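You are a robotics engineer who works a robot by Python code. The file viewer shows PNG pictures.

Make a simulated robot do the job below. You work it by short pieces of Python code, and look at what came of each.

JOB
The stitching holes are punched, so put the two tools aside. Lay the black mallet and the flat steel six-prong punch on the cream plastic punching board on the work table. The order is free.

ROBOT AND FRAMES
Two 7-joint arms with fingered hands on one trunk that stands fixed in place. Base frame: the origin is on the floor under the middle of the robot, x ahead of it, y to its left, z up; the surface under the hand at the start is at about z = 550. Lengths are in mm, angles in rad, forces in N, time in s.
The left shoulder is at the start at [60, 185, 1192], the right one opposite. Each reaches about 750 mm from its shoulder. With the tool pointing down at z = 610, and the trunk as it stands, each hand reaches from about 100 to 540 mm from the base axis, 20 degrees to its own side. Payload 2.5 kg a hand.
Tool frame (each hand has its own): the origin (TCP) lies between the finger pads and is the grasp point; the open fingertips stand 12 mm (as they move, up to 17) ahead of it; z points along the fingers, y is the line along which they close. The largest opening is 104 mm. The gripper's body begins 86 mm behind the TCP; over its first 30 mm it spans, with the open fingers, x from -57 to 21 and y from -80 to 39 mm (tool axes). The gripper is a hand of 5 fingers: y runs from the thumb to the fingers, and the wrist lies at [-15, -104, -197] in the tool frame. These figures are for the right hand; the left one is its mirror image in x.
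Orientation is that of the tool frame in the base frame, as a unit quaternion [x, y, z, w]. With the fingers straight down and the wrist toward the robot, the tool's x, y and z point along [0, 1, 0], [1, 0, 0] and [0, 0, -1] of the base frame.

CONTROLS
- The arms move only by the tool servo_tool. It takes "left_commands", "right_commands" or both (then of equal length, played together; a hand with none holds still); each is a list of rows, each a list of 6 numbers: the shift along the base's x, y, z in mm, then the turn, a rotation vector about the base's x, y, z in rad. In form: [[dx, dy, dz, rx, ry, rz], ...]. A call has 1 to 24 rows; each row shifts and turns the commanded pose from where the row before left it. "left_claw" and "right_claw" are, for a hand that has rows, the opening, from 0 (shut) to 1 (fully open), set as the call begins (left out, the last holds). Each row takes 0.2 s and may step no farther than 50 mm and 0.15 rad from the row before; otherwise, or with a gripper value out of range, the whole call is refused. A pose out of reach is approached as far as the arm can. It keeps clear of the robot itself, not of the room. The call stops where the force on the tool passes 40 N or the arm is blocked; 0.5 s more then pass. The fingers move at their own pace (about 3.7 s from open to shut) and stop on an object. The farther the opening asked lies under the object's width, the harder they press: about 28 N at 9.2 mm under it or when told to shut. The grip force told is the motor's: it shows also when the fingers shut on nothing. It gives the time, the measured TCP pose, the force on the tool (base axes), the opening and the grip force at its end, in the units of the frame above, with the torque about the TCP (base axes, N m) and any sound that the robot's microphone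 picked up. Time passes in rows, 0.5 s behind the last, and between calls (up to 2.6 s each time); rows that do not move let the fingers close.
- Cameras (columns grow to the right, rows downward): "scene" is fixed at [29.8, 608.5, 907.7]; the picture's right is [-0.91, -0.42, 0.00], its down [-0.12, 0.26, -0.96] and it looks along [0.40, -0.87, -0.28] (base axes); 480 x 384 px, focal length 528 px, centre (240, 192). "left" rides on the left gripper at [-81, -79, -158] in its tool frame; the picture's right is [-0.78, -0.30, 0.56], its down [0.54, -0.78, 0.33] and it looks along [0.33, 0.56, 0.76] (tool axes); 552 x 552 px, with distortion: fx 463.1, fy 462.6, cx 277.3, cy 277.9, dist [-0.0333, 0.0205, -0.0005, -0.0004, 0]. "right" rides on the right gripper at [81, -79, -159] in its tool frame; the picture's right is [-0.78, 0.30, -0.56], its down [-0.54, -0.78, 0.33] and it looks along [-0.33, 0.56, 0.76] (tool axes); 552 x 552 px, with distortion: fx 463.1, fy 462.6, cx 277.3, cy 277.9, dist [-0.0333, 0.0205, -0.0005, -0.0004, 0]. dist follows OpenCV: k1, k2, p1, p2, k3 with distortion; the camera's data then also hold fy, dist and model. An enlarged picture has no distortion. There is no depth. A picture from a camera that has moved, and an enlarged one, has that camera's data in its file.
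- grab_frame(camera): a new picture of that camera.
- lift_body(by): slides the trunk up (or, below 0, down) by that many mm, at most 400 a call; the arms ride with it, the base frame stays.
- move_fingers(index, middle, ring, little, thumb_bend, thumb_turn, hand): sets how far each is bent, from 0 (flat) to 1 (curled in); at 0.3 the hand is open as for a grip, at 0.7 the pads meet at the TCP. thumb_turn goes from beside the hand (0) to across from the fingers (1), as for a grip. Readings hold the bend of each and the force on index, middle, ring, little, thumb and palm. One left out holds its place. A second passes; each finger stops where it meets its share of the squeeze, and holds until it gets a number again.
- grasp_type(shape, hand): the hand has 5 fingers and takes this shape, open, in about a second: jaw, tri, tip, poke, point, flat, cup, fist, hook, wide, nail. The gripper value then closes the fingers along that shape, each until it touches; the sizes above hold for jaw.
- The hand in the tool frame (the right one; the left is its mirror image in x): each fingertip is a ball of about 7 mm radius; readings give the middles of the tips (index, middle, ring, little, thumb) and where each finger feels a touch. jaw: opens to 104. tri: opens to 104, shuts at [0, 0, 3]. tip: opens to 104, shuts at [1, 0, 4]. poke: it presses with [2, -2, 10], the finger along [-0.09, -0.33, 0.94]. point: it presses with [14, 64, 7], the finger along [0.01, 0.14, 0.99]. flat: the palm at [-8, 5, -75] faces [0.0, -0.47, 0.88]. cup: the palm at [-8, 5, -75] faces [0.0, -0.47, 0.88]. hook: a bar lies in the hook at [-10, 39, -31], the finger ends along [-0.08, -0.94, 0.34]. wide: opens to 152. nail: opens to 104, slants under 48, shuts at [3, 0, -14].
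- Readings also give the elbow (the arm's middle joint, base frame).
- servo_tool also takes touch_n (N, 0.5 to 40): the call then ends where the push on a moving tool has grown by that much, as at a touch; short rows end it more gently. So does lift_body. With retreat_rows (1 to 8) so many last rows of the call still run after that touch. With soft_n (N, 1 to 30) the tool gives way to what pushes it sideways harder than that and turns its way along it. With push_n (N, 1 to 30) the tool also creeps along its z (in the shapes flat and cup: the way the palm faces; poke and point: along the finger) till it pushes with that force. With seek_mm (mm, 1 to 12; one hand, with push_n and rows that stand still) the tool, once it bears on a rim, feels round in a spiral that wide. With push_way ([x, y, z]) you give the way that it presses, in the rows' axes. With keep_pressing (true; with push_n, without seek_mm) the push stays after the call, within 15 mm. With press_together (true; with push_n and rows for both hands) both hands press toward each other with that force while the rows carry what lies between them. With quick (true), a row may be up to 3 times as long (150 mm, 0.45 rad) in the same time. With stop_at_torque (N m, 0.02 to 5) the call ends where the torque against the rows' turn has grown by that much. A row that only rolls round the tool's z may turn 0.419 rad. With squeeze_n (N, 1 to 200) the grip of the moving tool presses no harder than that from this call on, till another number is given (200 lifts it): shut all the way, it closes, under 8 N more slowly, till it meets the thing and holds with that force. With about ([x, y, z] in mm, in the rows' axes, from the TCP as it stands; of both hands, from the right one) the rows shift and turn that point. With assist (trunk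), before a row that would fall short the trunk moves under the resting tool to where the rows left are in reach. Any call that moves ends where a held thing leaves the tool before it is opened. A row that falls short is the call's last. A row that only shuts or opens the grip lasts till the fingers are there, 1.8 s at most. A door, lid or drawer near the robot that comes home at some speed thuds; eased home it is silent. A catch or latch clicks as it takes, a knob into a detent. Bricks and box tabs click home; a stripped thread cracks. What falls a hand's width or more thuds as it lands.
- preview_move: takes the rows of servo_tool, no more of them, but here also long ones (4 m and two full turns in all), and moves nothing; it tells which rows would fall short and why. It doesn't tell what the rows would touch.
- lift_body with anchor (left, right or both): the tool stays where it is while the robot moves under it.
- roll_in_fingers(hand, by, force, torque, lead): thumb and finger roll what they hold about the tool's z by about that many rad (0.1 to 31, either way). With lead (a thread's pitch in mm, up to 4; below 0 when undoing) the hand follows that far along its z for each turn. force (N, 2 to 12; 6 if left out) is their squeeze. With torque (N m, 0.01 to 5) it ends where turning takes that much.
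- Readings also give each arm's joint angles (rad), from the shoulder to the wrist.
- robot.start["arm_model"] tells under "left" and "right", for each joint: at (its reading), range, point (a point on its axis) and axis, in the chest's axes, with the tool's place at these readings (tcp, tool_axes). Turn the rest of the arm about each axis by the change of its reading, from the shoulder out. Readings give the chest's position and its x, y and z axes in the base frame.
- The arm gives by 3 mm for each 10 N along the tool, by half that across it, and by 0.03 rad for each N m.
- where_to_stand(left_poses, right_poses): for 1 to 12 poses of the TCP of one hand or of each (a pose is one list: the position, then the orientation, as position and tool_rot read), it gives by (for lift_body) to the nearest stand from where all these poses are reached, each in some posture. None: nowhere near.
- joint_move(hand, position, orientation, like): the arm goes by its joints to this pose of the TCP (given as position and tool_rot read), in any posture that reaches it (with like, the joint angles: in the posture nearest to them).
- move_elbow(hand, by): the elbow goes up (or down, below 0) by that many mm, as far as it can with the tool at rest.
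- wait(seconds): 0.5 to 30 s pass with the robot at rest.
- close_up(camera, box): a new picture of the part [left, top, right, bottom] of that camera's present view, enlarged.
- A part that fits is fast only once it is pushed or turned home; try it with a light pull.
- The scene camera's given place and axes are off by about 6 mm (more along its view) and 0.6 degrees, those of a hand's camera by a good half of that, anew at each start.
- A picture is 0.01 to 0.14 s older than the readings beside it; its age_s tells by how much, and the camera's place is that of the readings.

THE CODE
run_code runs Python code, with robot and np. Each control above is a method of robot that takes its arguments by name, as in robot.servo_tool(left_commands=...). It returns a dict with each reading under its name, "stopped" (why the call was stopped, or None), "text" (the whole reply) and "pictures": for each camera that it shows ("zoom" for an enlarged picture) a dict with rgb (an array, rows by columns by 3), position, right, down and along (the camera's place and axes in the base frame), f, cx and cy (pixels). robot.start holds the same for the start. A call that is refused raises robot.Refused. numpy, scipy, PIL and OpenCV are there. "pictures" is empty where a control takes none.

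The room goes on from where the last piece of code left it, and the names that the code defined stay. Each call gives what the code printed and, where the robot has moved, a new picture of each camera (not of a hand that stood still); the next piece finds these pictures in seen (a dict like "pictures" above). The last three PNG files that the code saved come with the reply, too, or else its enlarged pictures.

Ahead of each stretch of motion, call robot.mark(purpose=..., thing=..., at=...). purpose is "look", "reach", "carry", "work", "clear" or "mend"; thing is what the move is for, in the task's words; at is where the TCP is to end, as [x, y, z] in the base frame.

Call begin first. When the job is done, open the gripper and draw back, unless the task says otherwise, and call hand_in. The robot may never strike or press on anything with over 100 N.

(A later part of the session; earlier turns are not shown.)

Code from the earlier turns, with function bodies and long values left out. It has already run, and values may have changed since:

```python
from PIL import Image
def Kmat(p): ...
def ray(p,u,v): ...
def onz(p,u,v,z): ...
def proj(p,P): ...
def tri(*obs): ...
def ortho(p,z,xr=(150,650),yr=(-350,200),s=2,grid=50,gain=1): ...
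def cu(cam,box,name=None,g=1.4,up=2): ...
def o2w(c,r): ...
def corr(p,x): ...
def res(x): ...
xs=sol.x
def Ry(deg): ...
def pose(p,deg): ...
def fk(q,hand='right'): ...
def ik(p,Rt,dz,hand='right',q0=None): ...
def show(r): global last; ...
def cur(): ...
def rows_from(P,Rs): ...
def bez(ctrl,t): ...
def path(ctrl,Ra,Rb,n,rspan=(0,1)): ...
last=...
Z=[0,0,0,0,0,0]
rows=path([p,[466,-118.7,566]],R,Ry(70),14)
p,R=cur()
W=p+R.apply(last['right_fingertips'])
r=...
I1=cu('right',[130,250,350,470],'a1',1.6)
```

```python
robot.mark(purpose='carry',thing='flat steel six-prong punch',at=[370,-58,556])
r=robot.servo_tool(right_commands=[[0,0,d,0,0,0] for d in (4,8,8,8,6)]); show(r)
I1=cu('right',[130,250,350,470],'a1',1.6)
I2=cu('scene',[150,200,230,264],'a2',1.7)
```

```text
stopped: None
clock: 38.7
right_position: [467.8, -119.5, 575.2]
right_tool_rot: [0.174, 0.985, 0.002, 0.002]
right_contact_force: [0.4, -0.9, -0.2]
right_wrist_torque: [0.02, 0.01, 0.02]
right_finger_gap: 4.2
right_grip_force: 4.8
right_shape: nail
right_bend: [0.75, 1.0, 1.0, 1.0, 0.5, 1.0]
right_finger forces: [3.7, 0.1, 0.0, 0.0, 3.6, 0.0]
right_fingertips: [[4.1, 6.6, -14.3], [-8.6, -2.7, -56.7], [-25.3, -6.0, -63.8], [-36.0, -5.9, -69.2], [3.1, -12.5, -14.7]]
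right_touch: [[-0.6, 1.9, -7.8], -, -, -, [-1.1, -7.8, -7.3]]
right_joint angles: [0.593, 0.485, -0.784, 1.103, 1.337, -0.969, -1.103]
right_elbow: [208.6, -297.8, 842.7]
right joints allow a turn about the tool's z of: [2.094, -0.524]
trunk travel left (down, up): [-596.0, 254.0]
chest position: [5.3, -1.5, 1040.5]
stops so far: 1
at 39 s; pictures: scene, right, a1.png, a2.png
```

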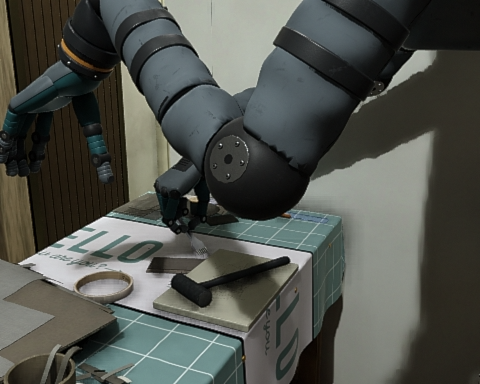

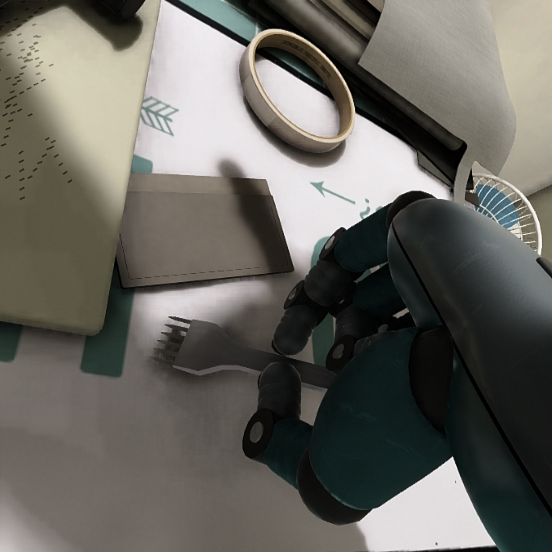

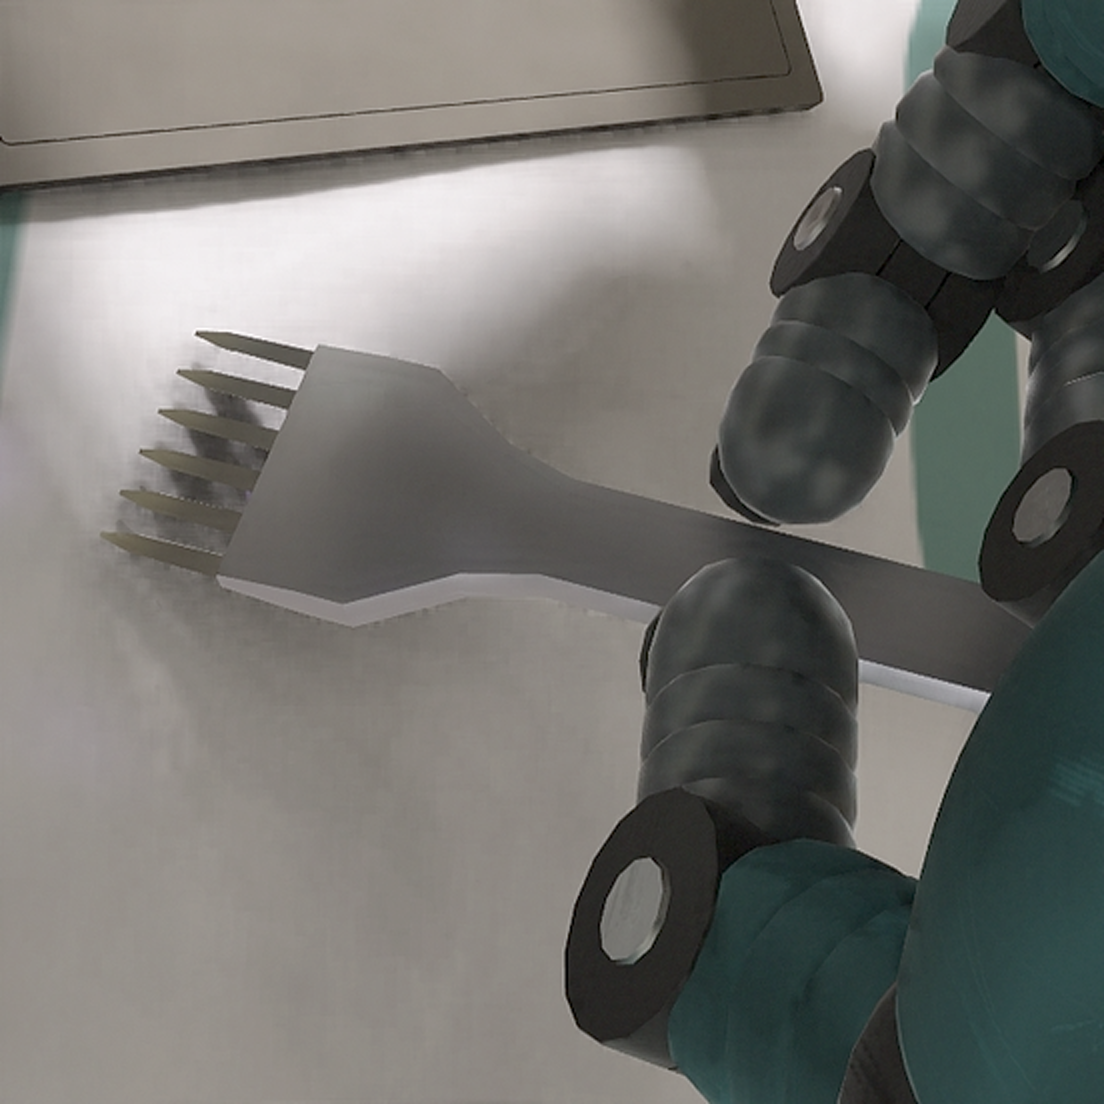

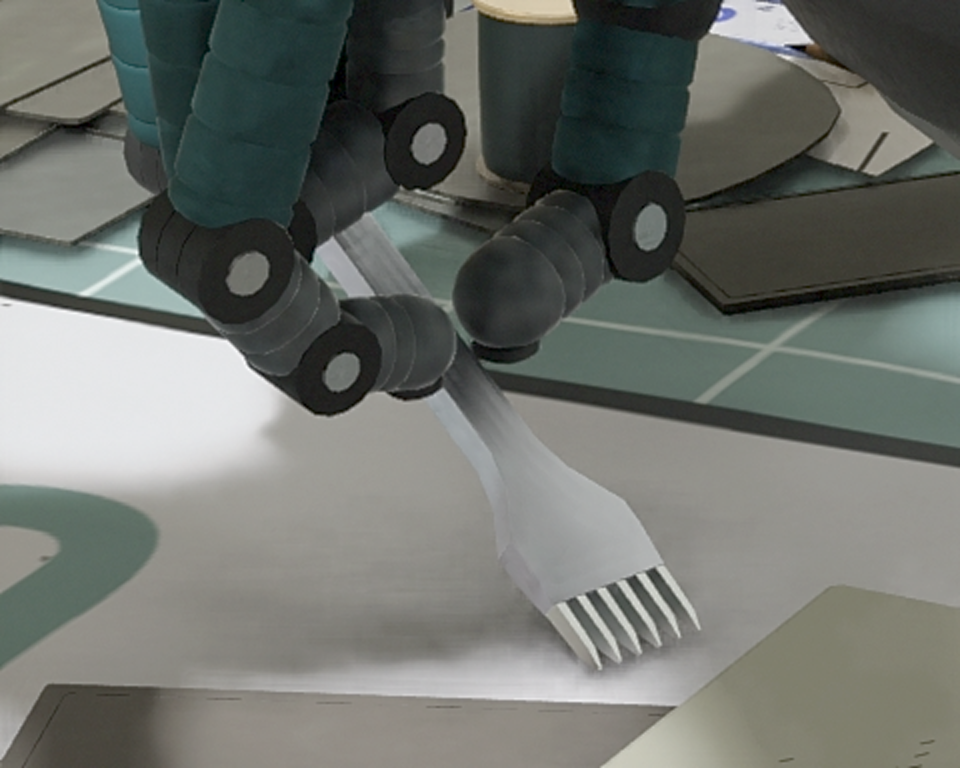

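```python
i2=corr(I2,xs); p,R=cur()
pts={}
for nm,a,b in[('prongL',(600,671),(196,333)),('prongR',(700,630),(101,535)),('shL',(552,604),(319,345)),('shR',(664,565),(220,575)),('wideR',(626,501),(345,602))]:
    X,e=tri((i2,a[0]/2,a[1]/2),(I1,b[0]/2,b[1]/2)); pts[nm]=X; print(nm,X,e,R.inv().apply(X-p).round(1))
print((p+R.apply([[-0.6,1.9,-7.8],[-1.1,-7.8,-7.3]])).round(1))
J1=cu('right',[240,315,332,407],'a1',2.0)
J2=cu('scene',[168,212,208,244],'a2',2.0)
```

```text
prongL [431.2 -99.4 552.6] [0.0, 0.0] [41.3  6.2 22.5]
prongR [ 425.3 -118.   552.5] [0.1, 0.1] [ 40.5 -13.3  22.5]
shL [ 439.4 -101.   560.5] [0.1, 0.1] [33.1  7.6 14.6]
shR [ 432.9 -121.6  559.8] [0.0, 0.0] [ 32.1 -14.   15.2]
wideR [ 440.4 -124.2  567.4] [0.1, 0.1] [ 24.2 -13.8   7.7]
[[ 469.  -117.9  583. ]
 [ 466.1 -127.2  582.5]]
at 39 s; pictures: a1.png, a2.png
```

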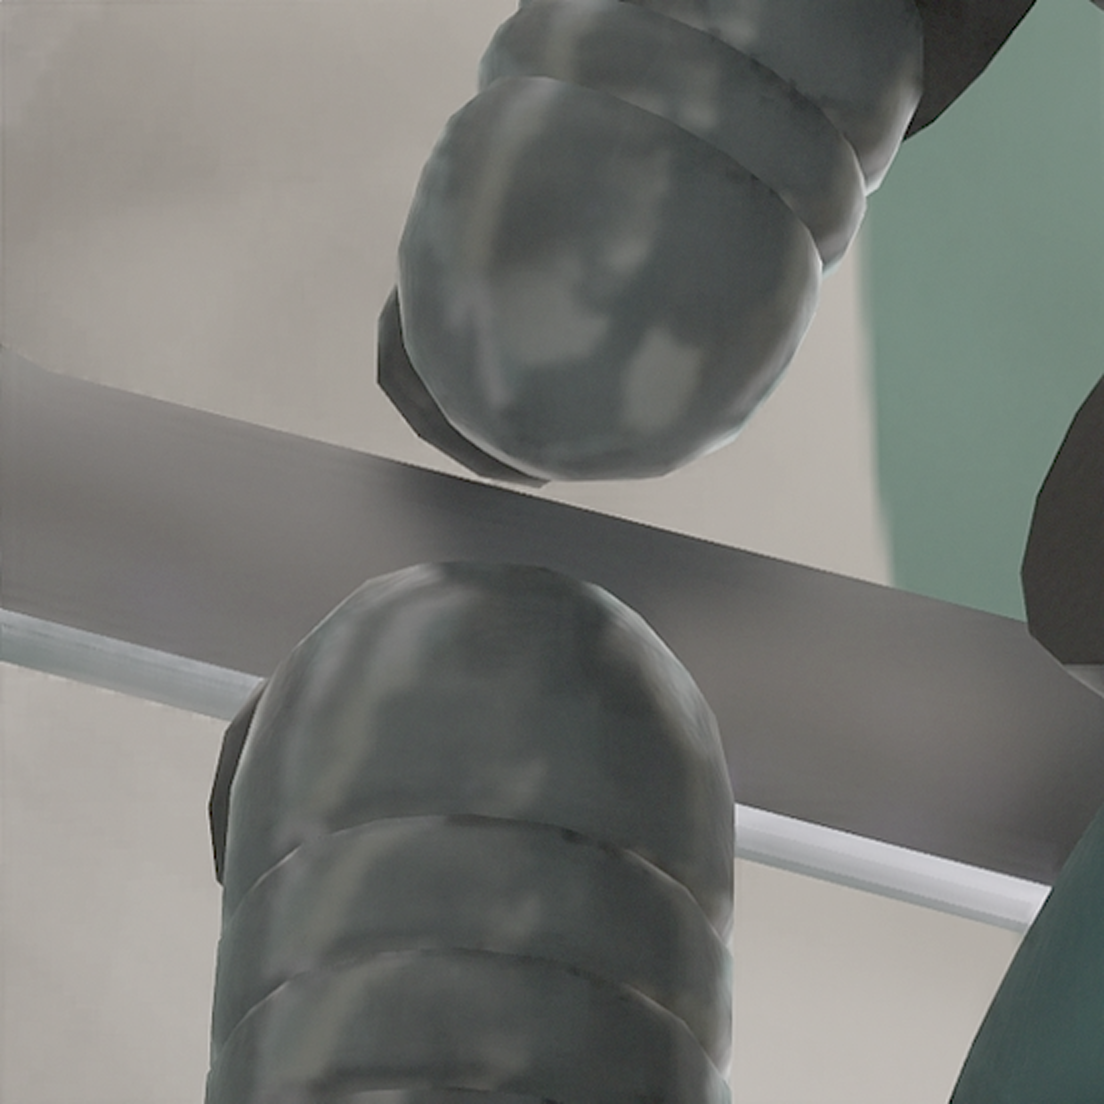

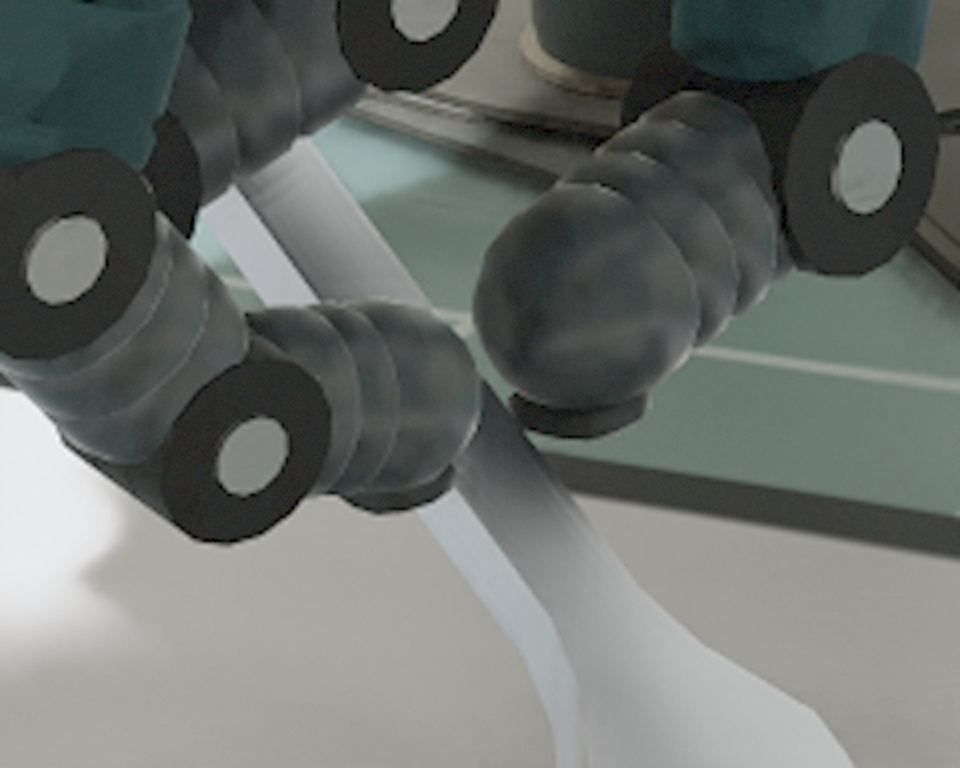

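```python
robot.mark(purpose='carry',thing='flat steel six-prong punch',at=[370,-58,556])
r=robot.servo_tool(right_commands=[[-0.3*d,0.12*d,d,0,0,0] for d in (3,5,6,6,5,3)]); show(r)
I1=cu('right',[130,250,350,470],'a1',1.6)
I2=cu('scene',[150,190,230,254],'a2',1.7)
```

```text
stopped: None
clock: 40.1
right_position: [461.4, -113.8, 603.1]
right_tool_rot: [0.174, 0.985, 0.002, 0.002]
right_contact_force: [0.3, 1.0, -0.5]
right_wrist_torque: [0.0, 0.01, -0.01]
right_finger_gap: 4.2
right_grip_force: 4.9
right_shape: nail
right_bend: [0.75, 1.0, 1.0, 1.0, 0.5, 1.0]
right_finger forces: [3.7, 0.0, 0.0, 0.0, 3.8, 0.0]
right_fingertips: [[4.1, 6.6, -14.3], [-8.6, -2.7, -56.7], [-25.3, -6.0, -63.8], [-36.0, -5.9, -69.2], [3.1, -12.5, -14.7]]
right_touch: [[0.5, 1.3, -8.3], -, -, -, [-0.4, -6.5, -7.9]]
right_joint angles: [0.581, 0.545, -0.785, 1.272, 1.297, -1.005, -0.965]
right_elbow: [204.8, -313.4, 848.8]
right joints allow a turn about the tool's z of: [2.269, -0.873]
trunk travel left (down, up): [-596.0, 254.0]
chest position: [5.3, -1.5, 1040.5]
stops so far: 1
at 40 s; pictures: scene, right, a1.png, a2.png
```

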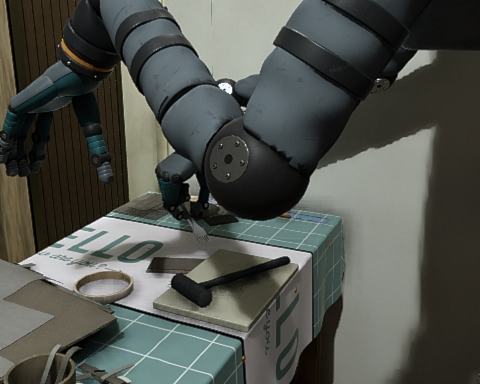

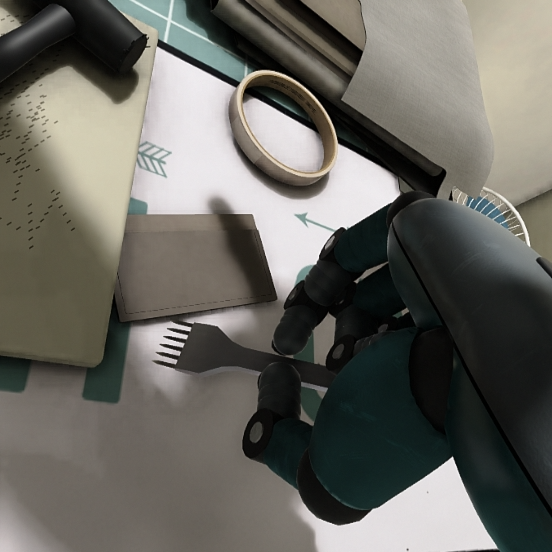

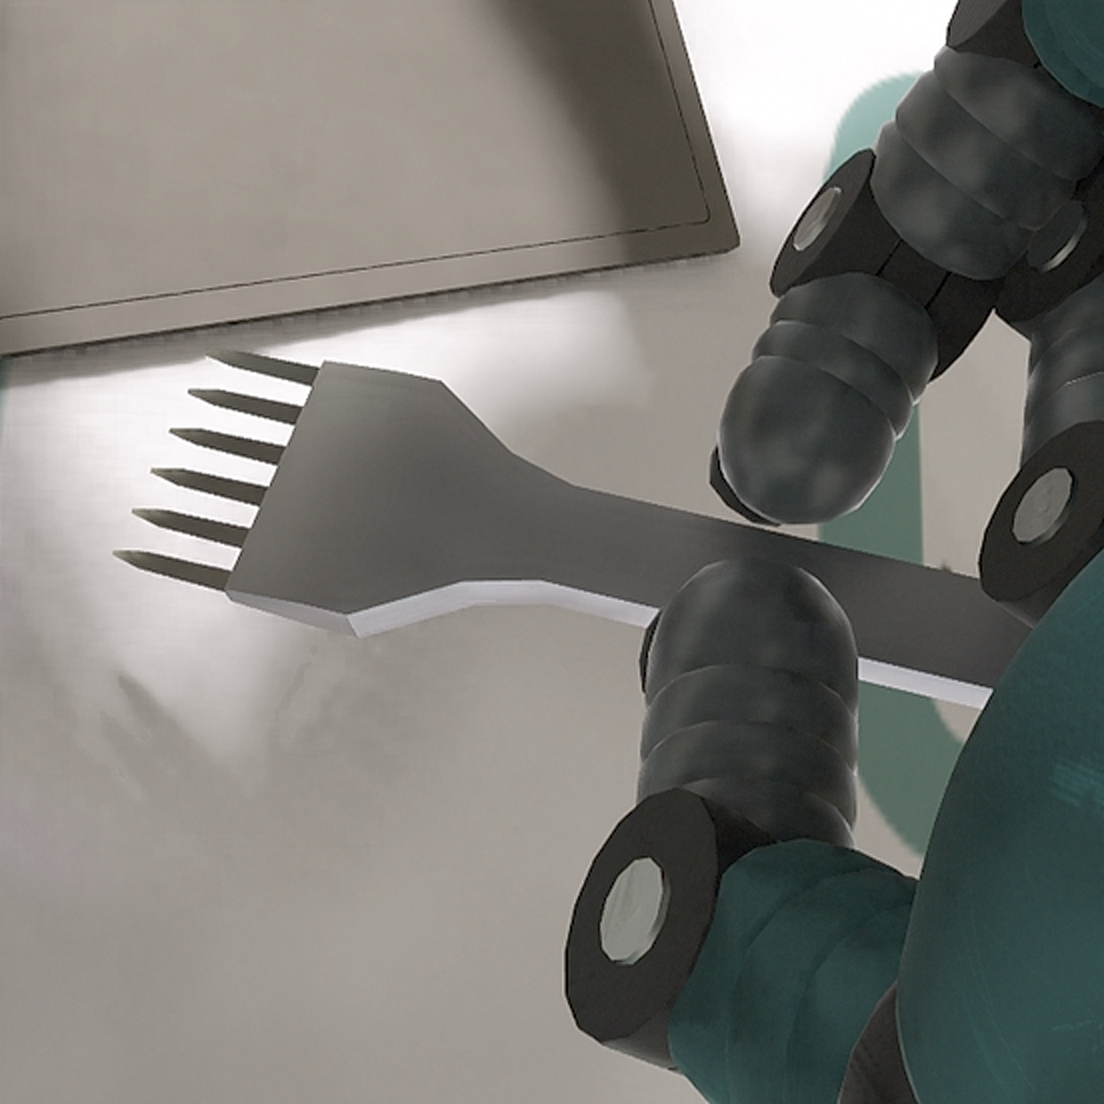

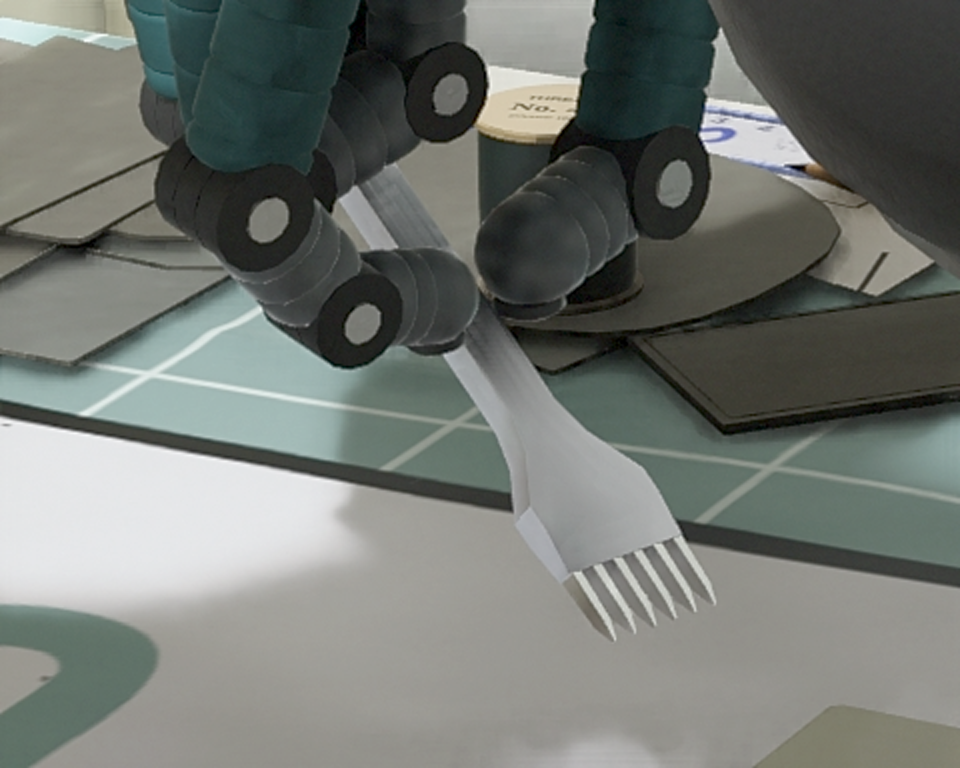

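```python
robot.mark(purpose='carry',thing='flat steel six-prong punch',at=[374,-55,556])
p,R=cur()
rows=path([p,[435,-85,610],[385,-48,610],[374,-44,596]],R,Ry(0),16,(0,0.95))
pv=robot.preview_move(right_commands=rows); print(pv['text'])
if 'would fall short' not in pv['text']:
    r=robot.servo_tool(right_commands=rows); show(r)
    I1=cu('right',[130,250,350,470],'a1',1.6)
    I2=cu('scene',[170,215,270,295],'a2',1.5)
```

```text
every row is in reach
right fingertips at the last pose, as now bent (base frame): [[380.0, -41.0, 611.0], [371.0, -54.0, 654.0], [369.0, -70.0, 661.0], [368.0, -81.0, 666.0], [361.0, -42.0, 612.0]]
stopped: None
clock: 43.8
right_position: [372.2, -43.7, 597.2]
right_tool_rot: [0.706, 0.709, -0.002, -0.002]
right_contact_force: [-0.4, 0.0, -0.4]
right_wrist_torque: [0.0, -0.03, 0.0]
right_finger_gap: 3.2
right_grip_force: 4.9
right_shape: nail
right_bend: [0.76, 1.0, 1.0, 1.0, 0.5, 1.0]
right_finger forces: [3.9, 0.0, 0.1, 0.1, 4.0, 0.0]
right_fingertips: [[4.0, 6.4, -14.9], [-8.6, -2.7, -56.7], [-25.3, -6.0, -63.8], [-36.0, -5.9, -69.2], [2.6, -13.6, -14.6]]
right_touch: [[0.3, -0.4, -8.8], -, -, -, [0.0, -8.2, -6.4]]
right_joint angles: [0.028, 0.237, -0.737, 1.868, -0.26, -1.265, 0.81]
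right_elbow: [80.7, -234.1, 774.6]
right joints allow a turn about the tool's z of: [0.698, -4.014]
trunk travel left (down, up): [-596.0, 254.0]
chest position: [3.4, 0.2, 1041.3]
stops so far: 1
at 44 s; pictures: scene, right, a1.png, a2.png
```

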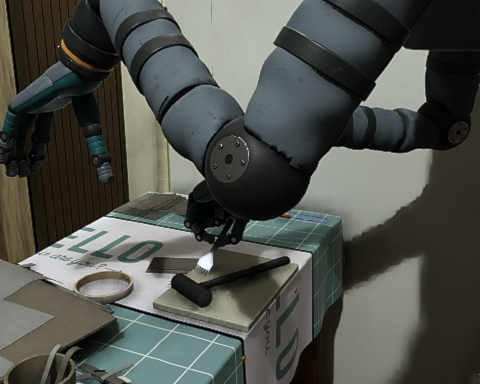

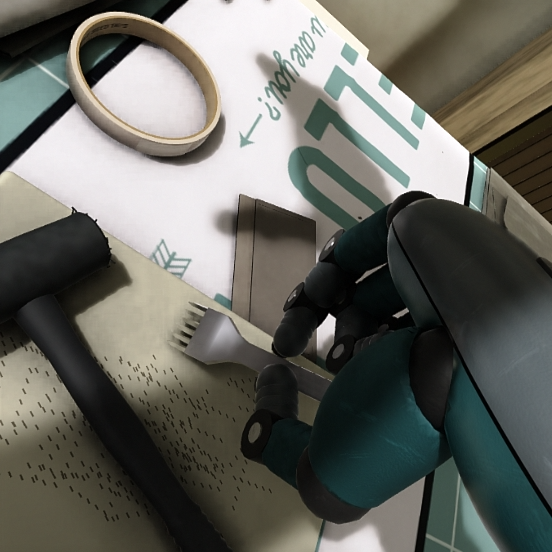

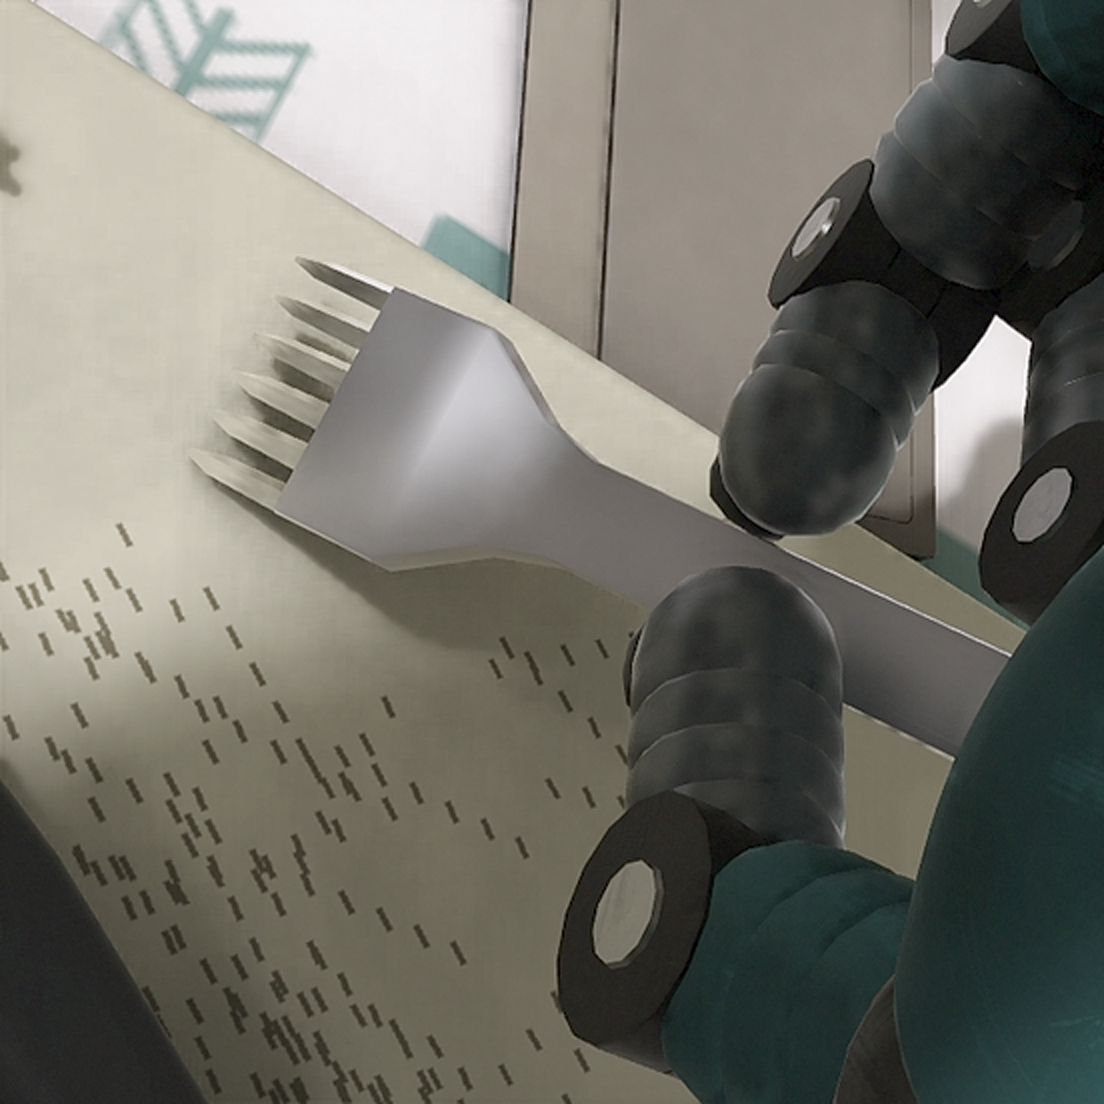

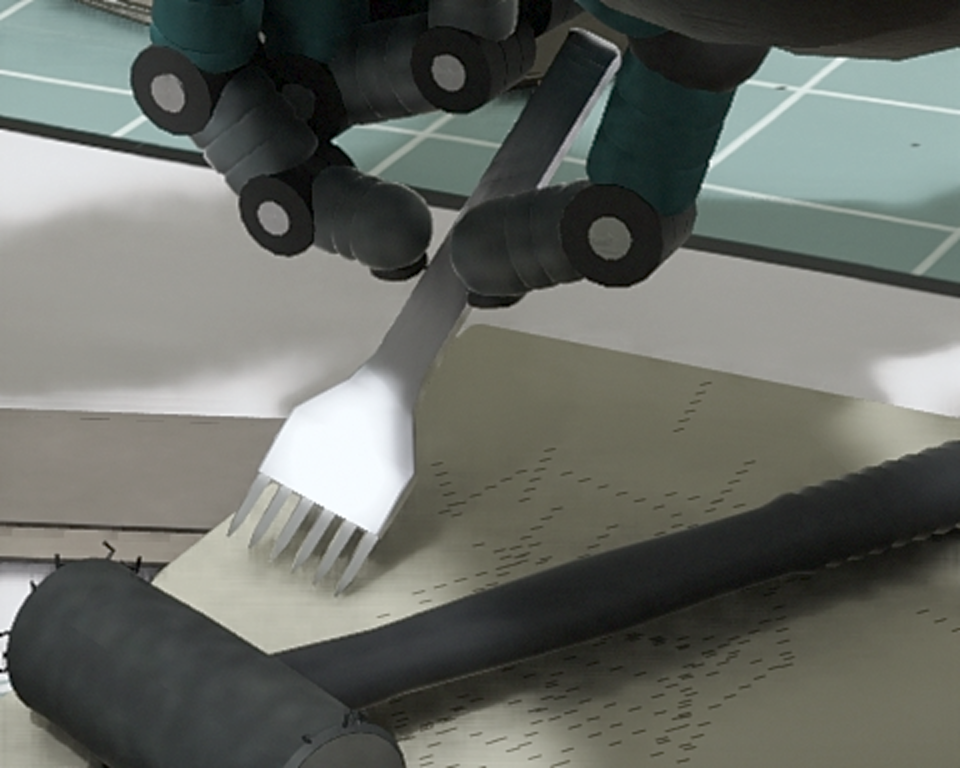

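```python
i2=corr(I2,xs); p,R=cur()
for nm,a,b in[('prongL',(229,538),(296,259)),('prongR',(337,596),(190,454)),('shL',(259,469),(393,288)),('shR',(377,535),(277,508))]:
    X,e=tri((i2,a[0]/2,a[1]/2),(I1,b[0]/2,b[1]/2)); pts[nm]=X; print(nm,X,e,R.inv().apply(X-p).round(1))
pin=p+R.apply([0.1,-4.3,-7.6]); tip=(pts['prongL']+pts['prongR'])/2; print(pin,tip,np.linalg.norm(pin-tip))
print('far edge',onz(I1,50,20,563),onz(I1,350,210,563))
```

```text
prongL [389.1  -5.8 573.3] [0.2, 0.2] [37.8 17.2 23.8]
prongR [371.   -6.9 566.8] [0.2, 0.2] [36.8 -0.9 30.4]
shL [387.1 -12.4 582.5] [0.3, 0.3] [31.2 15.1 14.6]
shR [367.6 -13.8 574.7] [0.2, 0.2] [29.9 -4.3 22.5]
[367.94265102 -43.61814279 604.82419039] [380.05  -6.35 570.05] 52.390330055638614
far edge [402.67835034  17.41037135 563.        ] [403.13804816 -53.66153425 563.        ]
at 44 s; pictures: none, as the robot has not moved
```

```python
robot.mark(purpose='carry',thing='flat steel six-prong punch',at=[373,-54,556])
p,R=cur()
P=[p,p+[-1,1,-5]]
L=52.; h0=34.
for h in (29,24,19,14.5,10,6.5,4,2,0.5,-1,-2.5,-4):
    back=np.sqrt(L*L-max(h,0)**2)-np.sqrt(L*L-h0*h0)
    P.append(P[1]+[0.1*back,-0.95*back,h-h0])
print(P[-1])
r=robot.servo_tool(right_commands=rows_from(P,[R]*len(P)),touch_n=2.5); show(r)
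I1=cu('right',[130,250,350,470],'a1',1.6)
I2=cu('scene',[170,215,270,295],'a2',1.5)
```

```text
[372.46553689 -54.72260041 554.2       ]
stopped: stopped in row 11 (right hand): the force on the tool changed by as much as was asked; the commanded pose now lies on the row's line, as far along as the tool got
clock: 46.7
right_position: [373.5, -57.0, 560.9]
right_tool_rot: [0.705, 0.709, -0.002, -0.002]
right_contact_force: [-0.1, 0.4, -0.3]
right_wrist_torque: [-0.05, -0.04, 0.0]
right_finger_gap: 4.0
right_grip_force: 5.0
right_shape: nail
right_bend: [0.75, 1.0, 1.0, 1.0, 0.5, 1.0]
right_finger forces: [3.6, 0.1, 0.0, 0.0, 3.7, 0.1]
right_fingertips: [[4.0, 6.6, -14.0], [-8.6, -2.7, -56.7], [-25.3, -6.0, -63.8], [-36.0, -5.9, -69.2], [2.6, -11.7, -15.3]]
right_touch: [[0.3, 2.7, -7.9], -, -, -, [-0.2, -6.9, -8.3]]
right_joint angles: [0.005, 0.258, -0.723, 1.747, -0.269, -1.117, 0.843]
right_elbow: [76.2, -238.6, 777.4]
right joints allow a turn about the tool's z of: [0.698, -3.665]
trunk travel left (down, up): [-596.0, 254.0]
chest position: [3.4, 0.2, 1041.3]
stops so far: 1
stopped in row 11 (right hand): the force on the tool changed by as much as was asked; the commanded pose now lies on the row's line, as far along as the tool got
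at 47 s; pictures: scene, right, a1.png, a2.png
```

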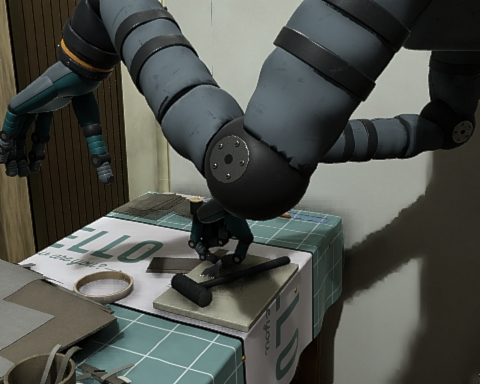

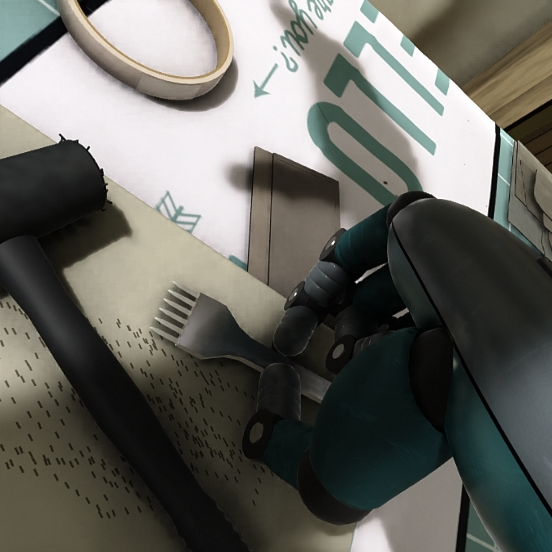

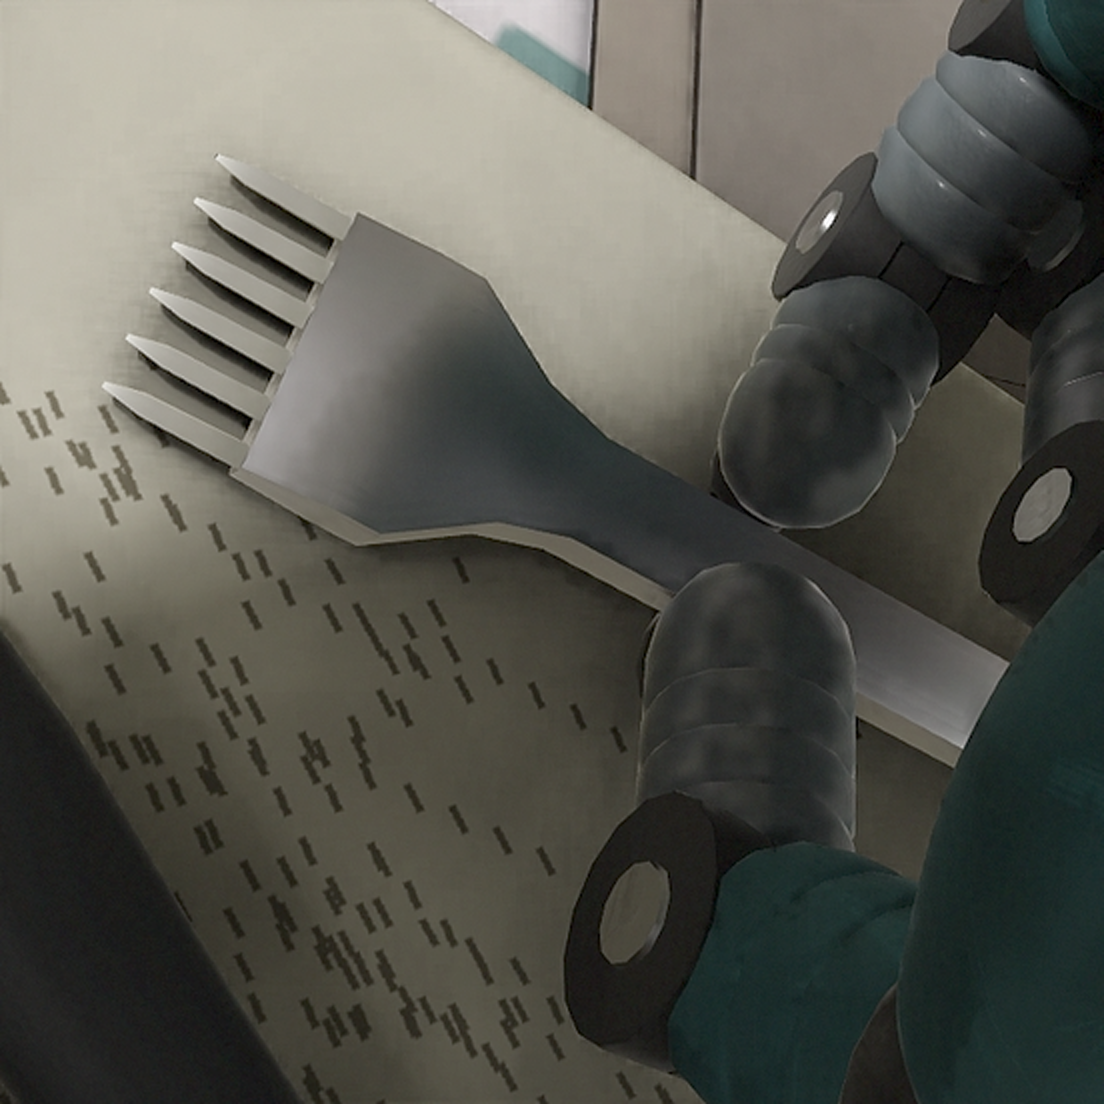

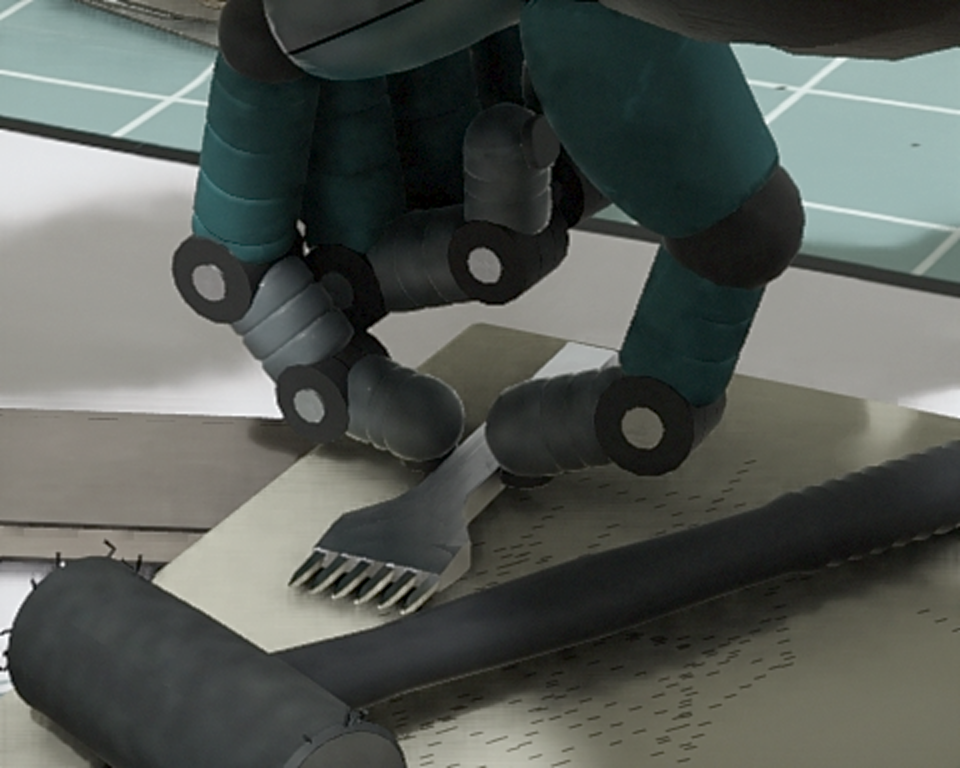

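```python
robot.mark(purpose='carry',thing='flat steel six-prong punch',at=[373,-56,557])
r=robot.servo_tool(right_commands=[[0,0,-2,0,0,0],[0,0,-1.3,0,0,0]]); print(r['right_position'],r['right_contact_force'],r['stopped'])
robot.mark(purpose='clear',thing='flat steel six-prong punch',at=[400,-85,690])
r=robot.servo_tool(right_commands=[Z]*5+[[0,0,3,0,0,0],[0,0,9,0,0,0],[0,0,15,0,0,0],[0,0,18,0,0,0]],right_claw=0.22,squeeze_n=200); show(r)
if not r['stopped']:
    p,R=cur()
    r=robot.servo_tool(right_commands=path([p,[380,-62,660],[400,-85,690]],R,Ry(0),10),right_claw=1.0); show(r)
K1=cu('scene',[145,215,305,343],'a1',1.4)
V5=robot.grab_frame(camera='right')['pictures']['right']
K2=cu('scene',[0,170,360,384],'a2',1.2)
Image.fromarray(ortho(V5,566,(240,460),(-150,120),3,50,1.3)).save('o1.png')
```

```text
[373.7, -56.3, 558.9] [-1.4, 0.6, 4.2] None
stopped: None
clock: 51.4
right_position: [372.6, -52.1, 599.6]
right_tool_rot: [0.705, 0.709, -0.002, -0.002]
right_contact_force: [-0.1, 0.1, -0.3]
right_wrist_torque: [-0.02, -0.02, -0.03]
right_finger_gap: 23.5
right_grip_force: 0.0
right_shape: nail
right_bend: [0.72, 0.93, 0.95, 0.96, 0.5, 1.0]
right_finger forces: [0.0, 0.1, 0.1, 0.0, 0.0, 0.0]
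right_fingertips: [[3.1, 18.4, -13.5], [-8.8, -3.6, -46.8], [-24.9, -6.9, -54.2], [-35.7, -8.9, -61.5], [2.4, -20.5, -15.3]]
right_joint angles: [0.016, 0.257, -0.71, 1.895, -0.239, -1.265, 0.785]
right_elbow: [77.7, -241.0, 779.7]
right joints allow a turn about the tool's z of: [0.698, -4.014]
trunk travel left (down, up): [-596.0, 254.0]
chest position: [3.2, 0.5, 1040.4]
stops so far: 1
stopped: None
clock: 53.6
right_position: [399.7, -88.8, 689.8]
right_tool_rot: [0.709, 0.705, 0.001, 0.001]
right_contact_force: [-0.5, 0.0, 1.2]
right_wrist_torque: [-0.02, 0.0, 0.03]
right_finger_gap: 97.3
right_grip_force: 0.1
right_shape: nail
right_bend: [0.31, 0.93, 0.95, 0.96, 0.34, 0.97]
right_finger forces: [0.0, 0.0, 0.1, 0.0, 0.1, 0.0]
right_fingertips: [[-0.3, 58.8, 3.2], [-8.8, -3.6, -46.8], [-24.9, -6.9, -54.2], [-35.7, -8.9, -61.5], [-0.4, -59.1, 1.7]]
right_joint angles: [0.15, 0.314, -0.579, 2.128, -0.037, -1.545, 0.654]
right_elbow: [113.2, -260.6, 788.8]
right joints allow a turn about the tool's z of: [1.047, -4.014]
trunk travel left (down, up): [-596.0, 254.0]
chest position: [3.5, 0.3, 1040.9]
stops so far: 1
at 55 s; pictures: scene, right, a1.png, a2.png, o1.png
```

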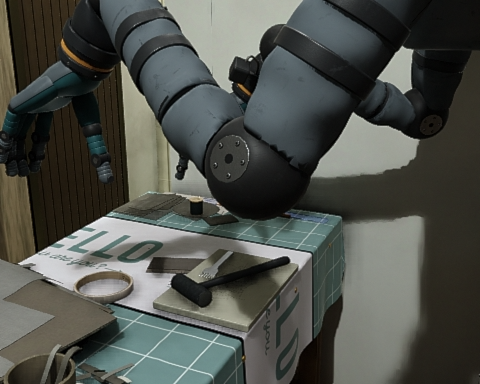

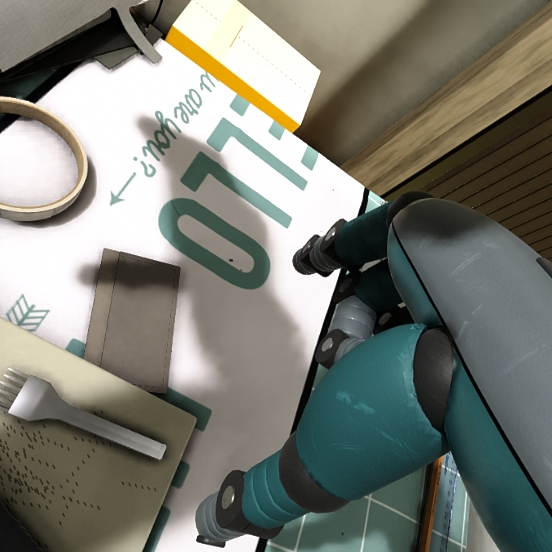

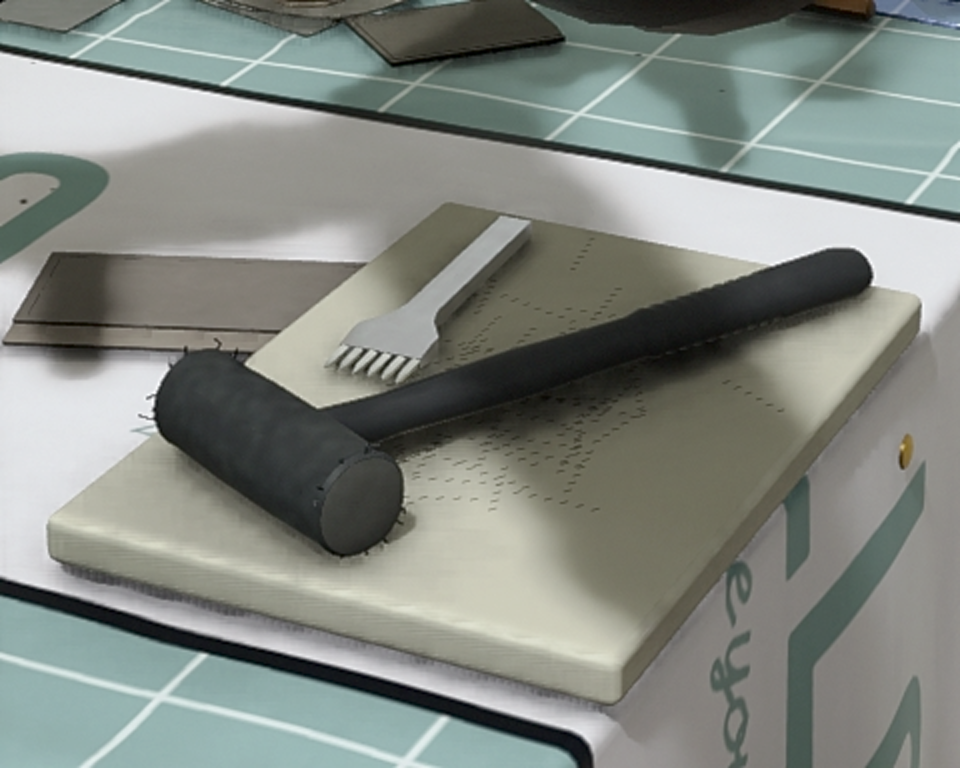

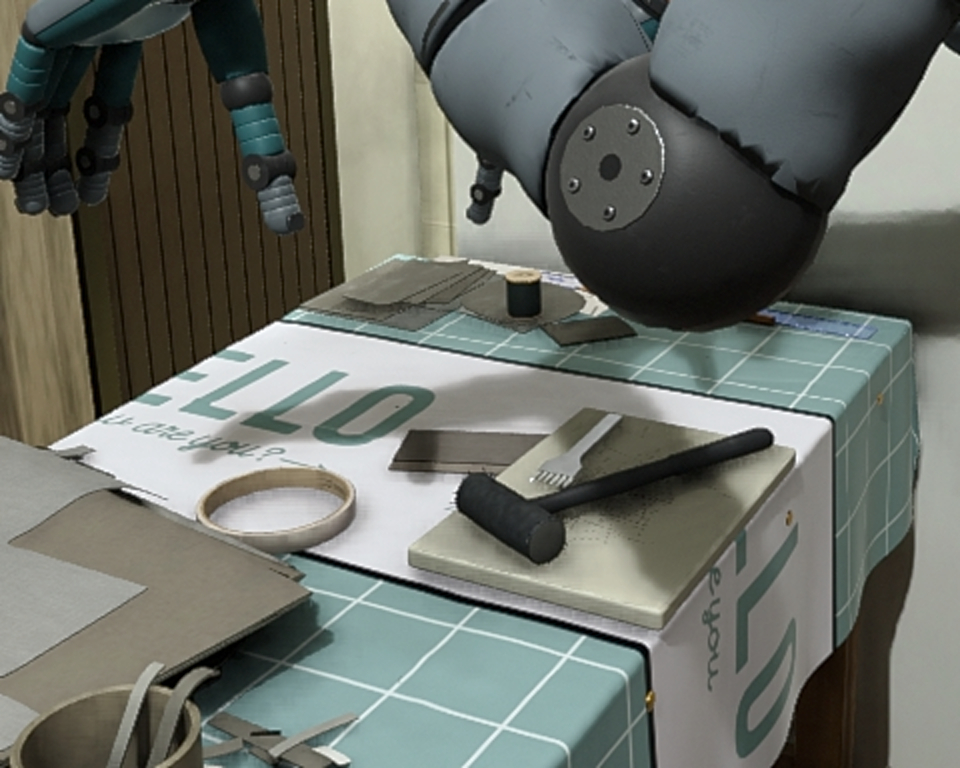

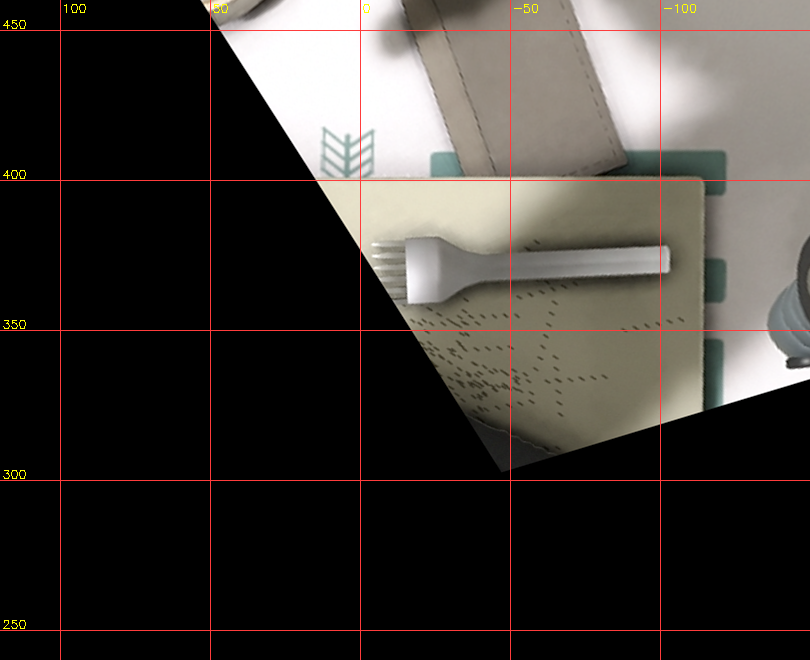

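Request:
hand_in()

```text
Handed in.
```

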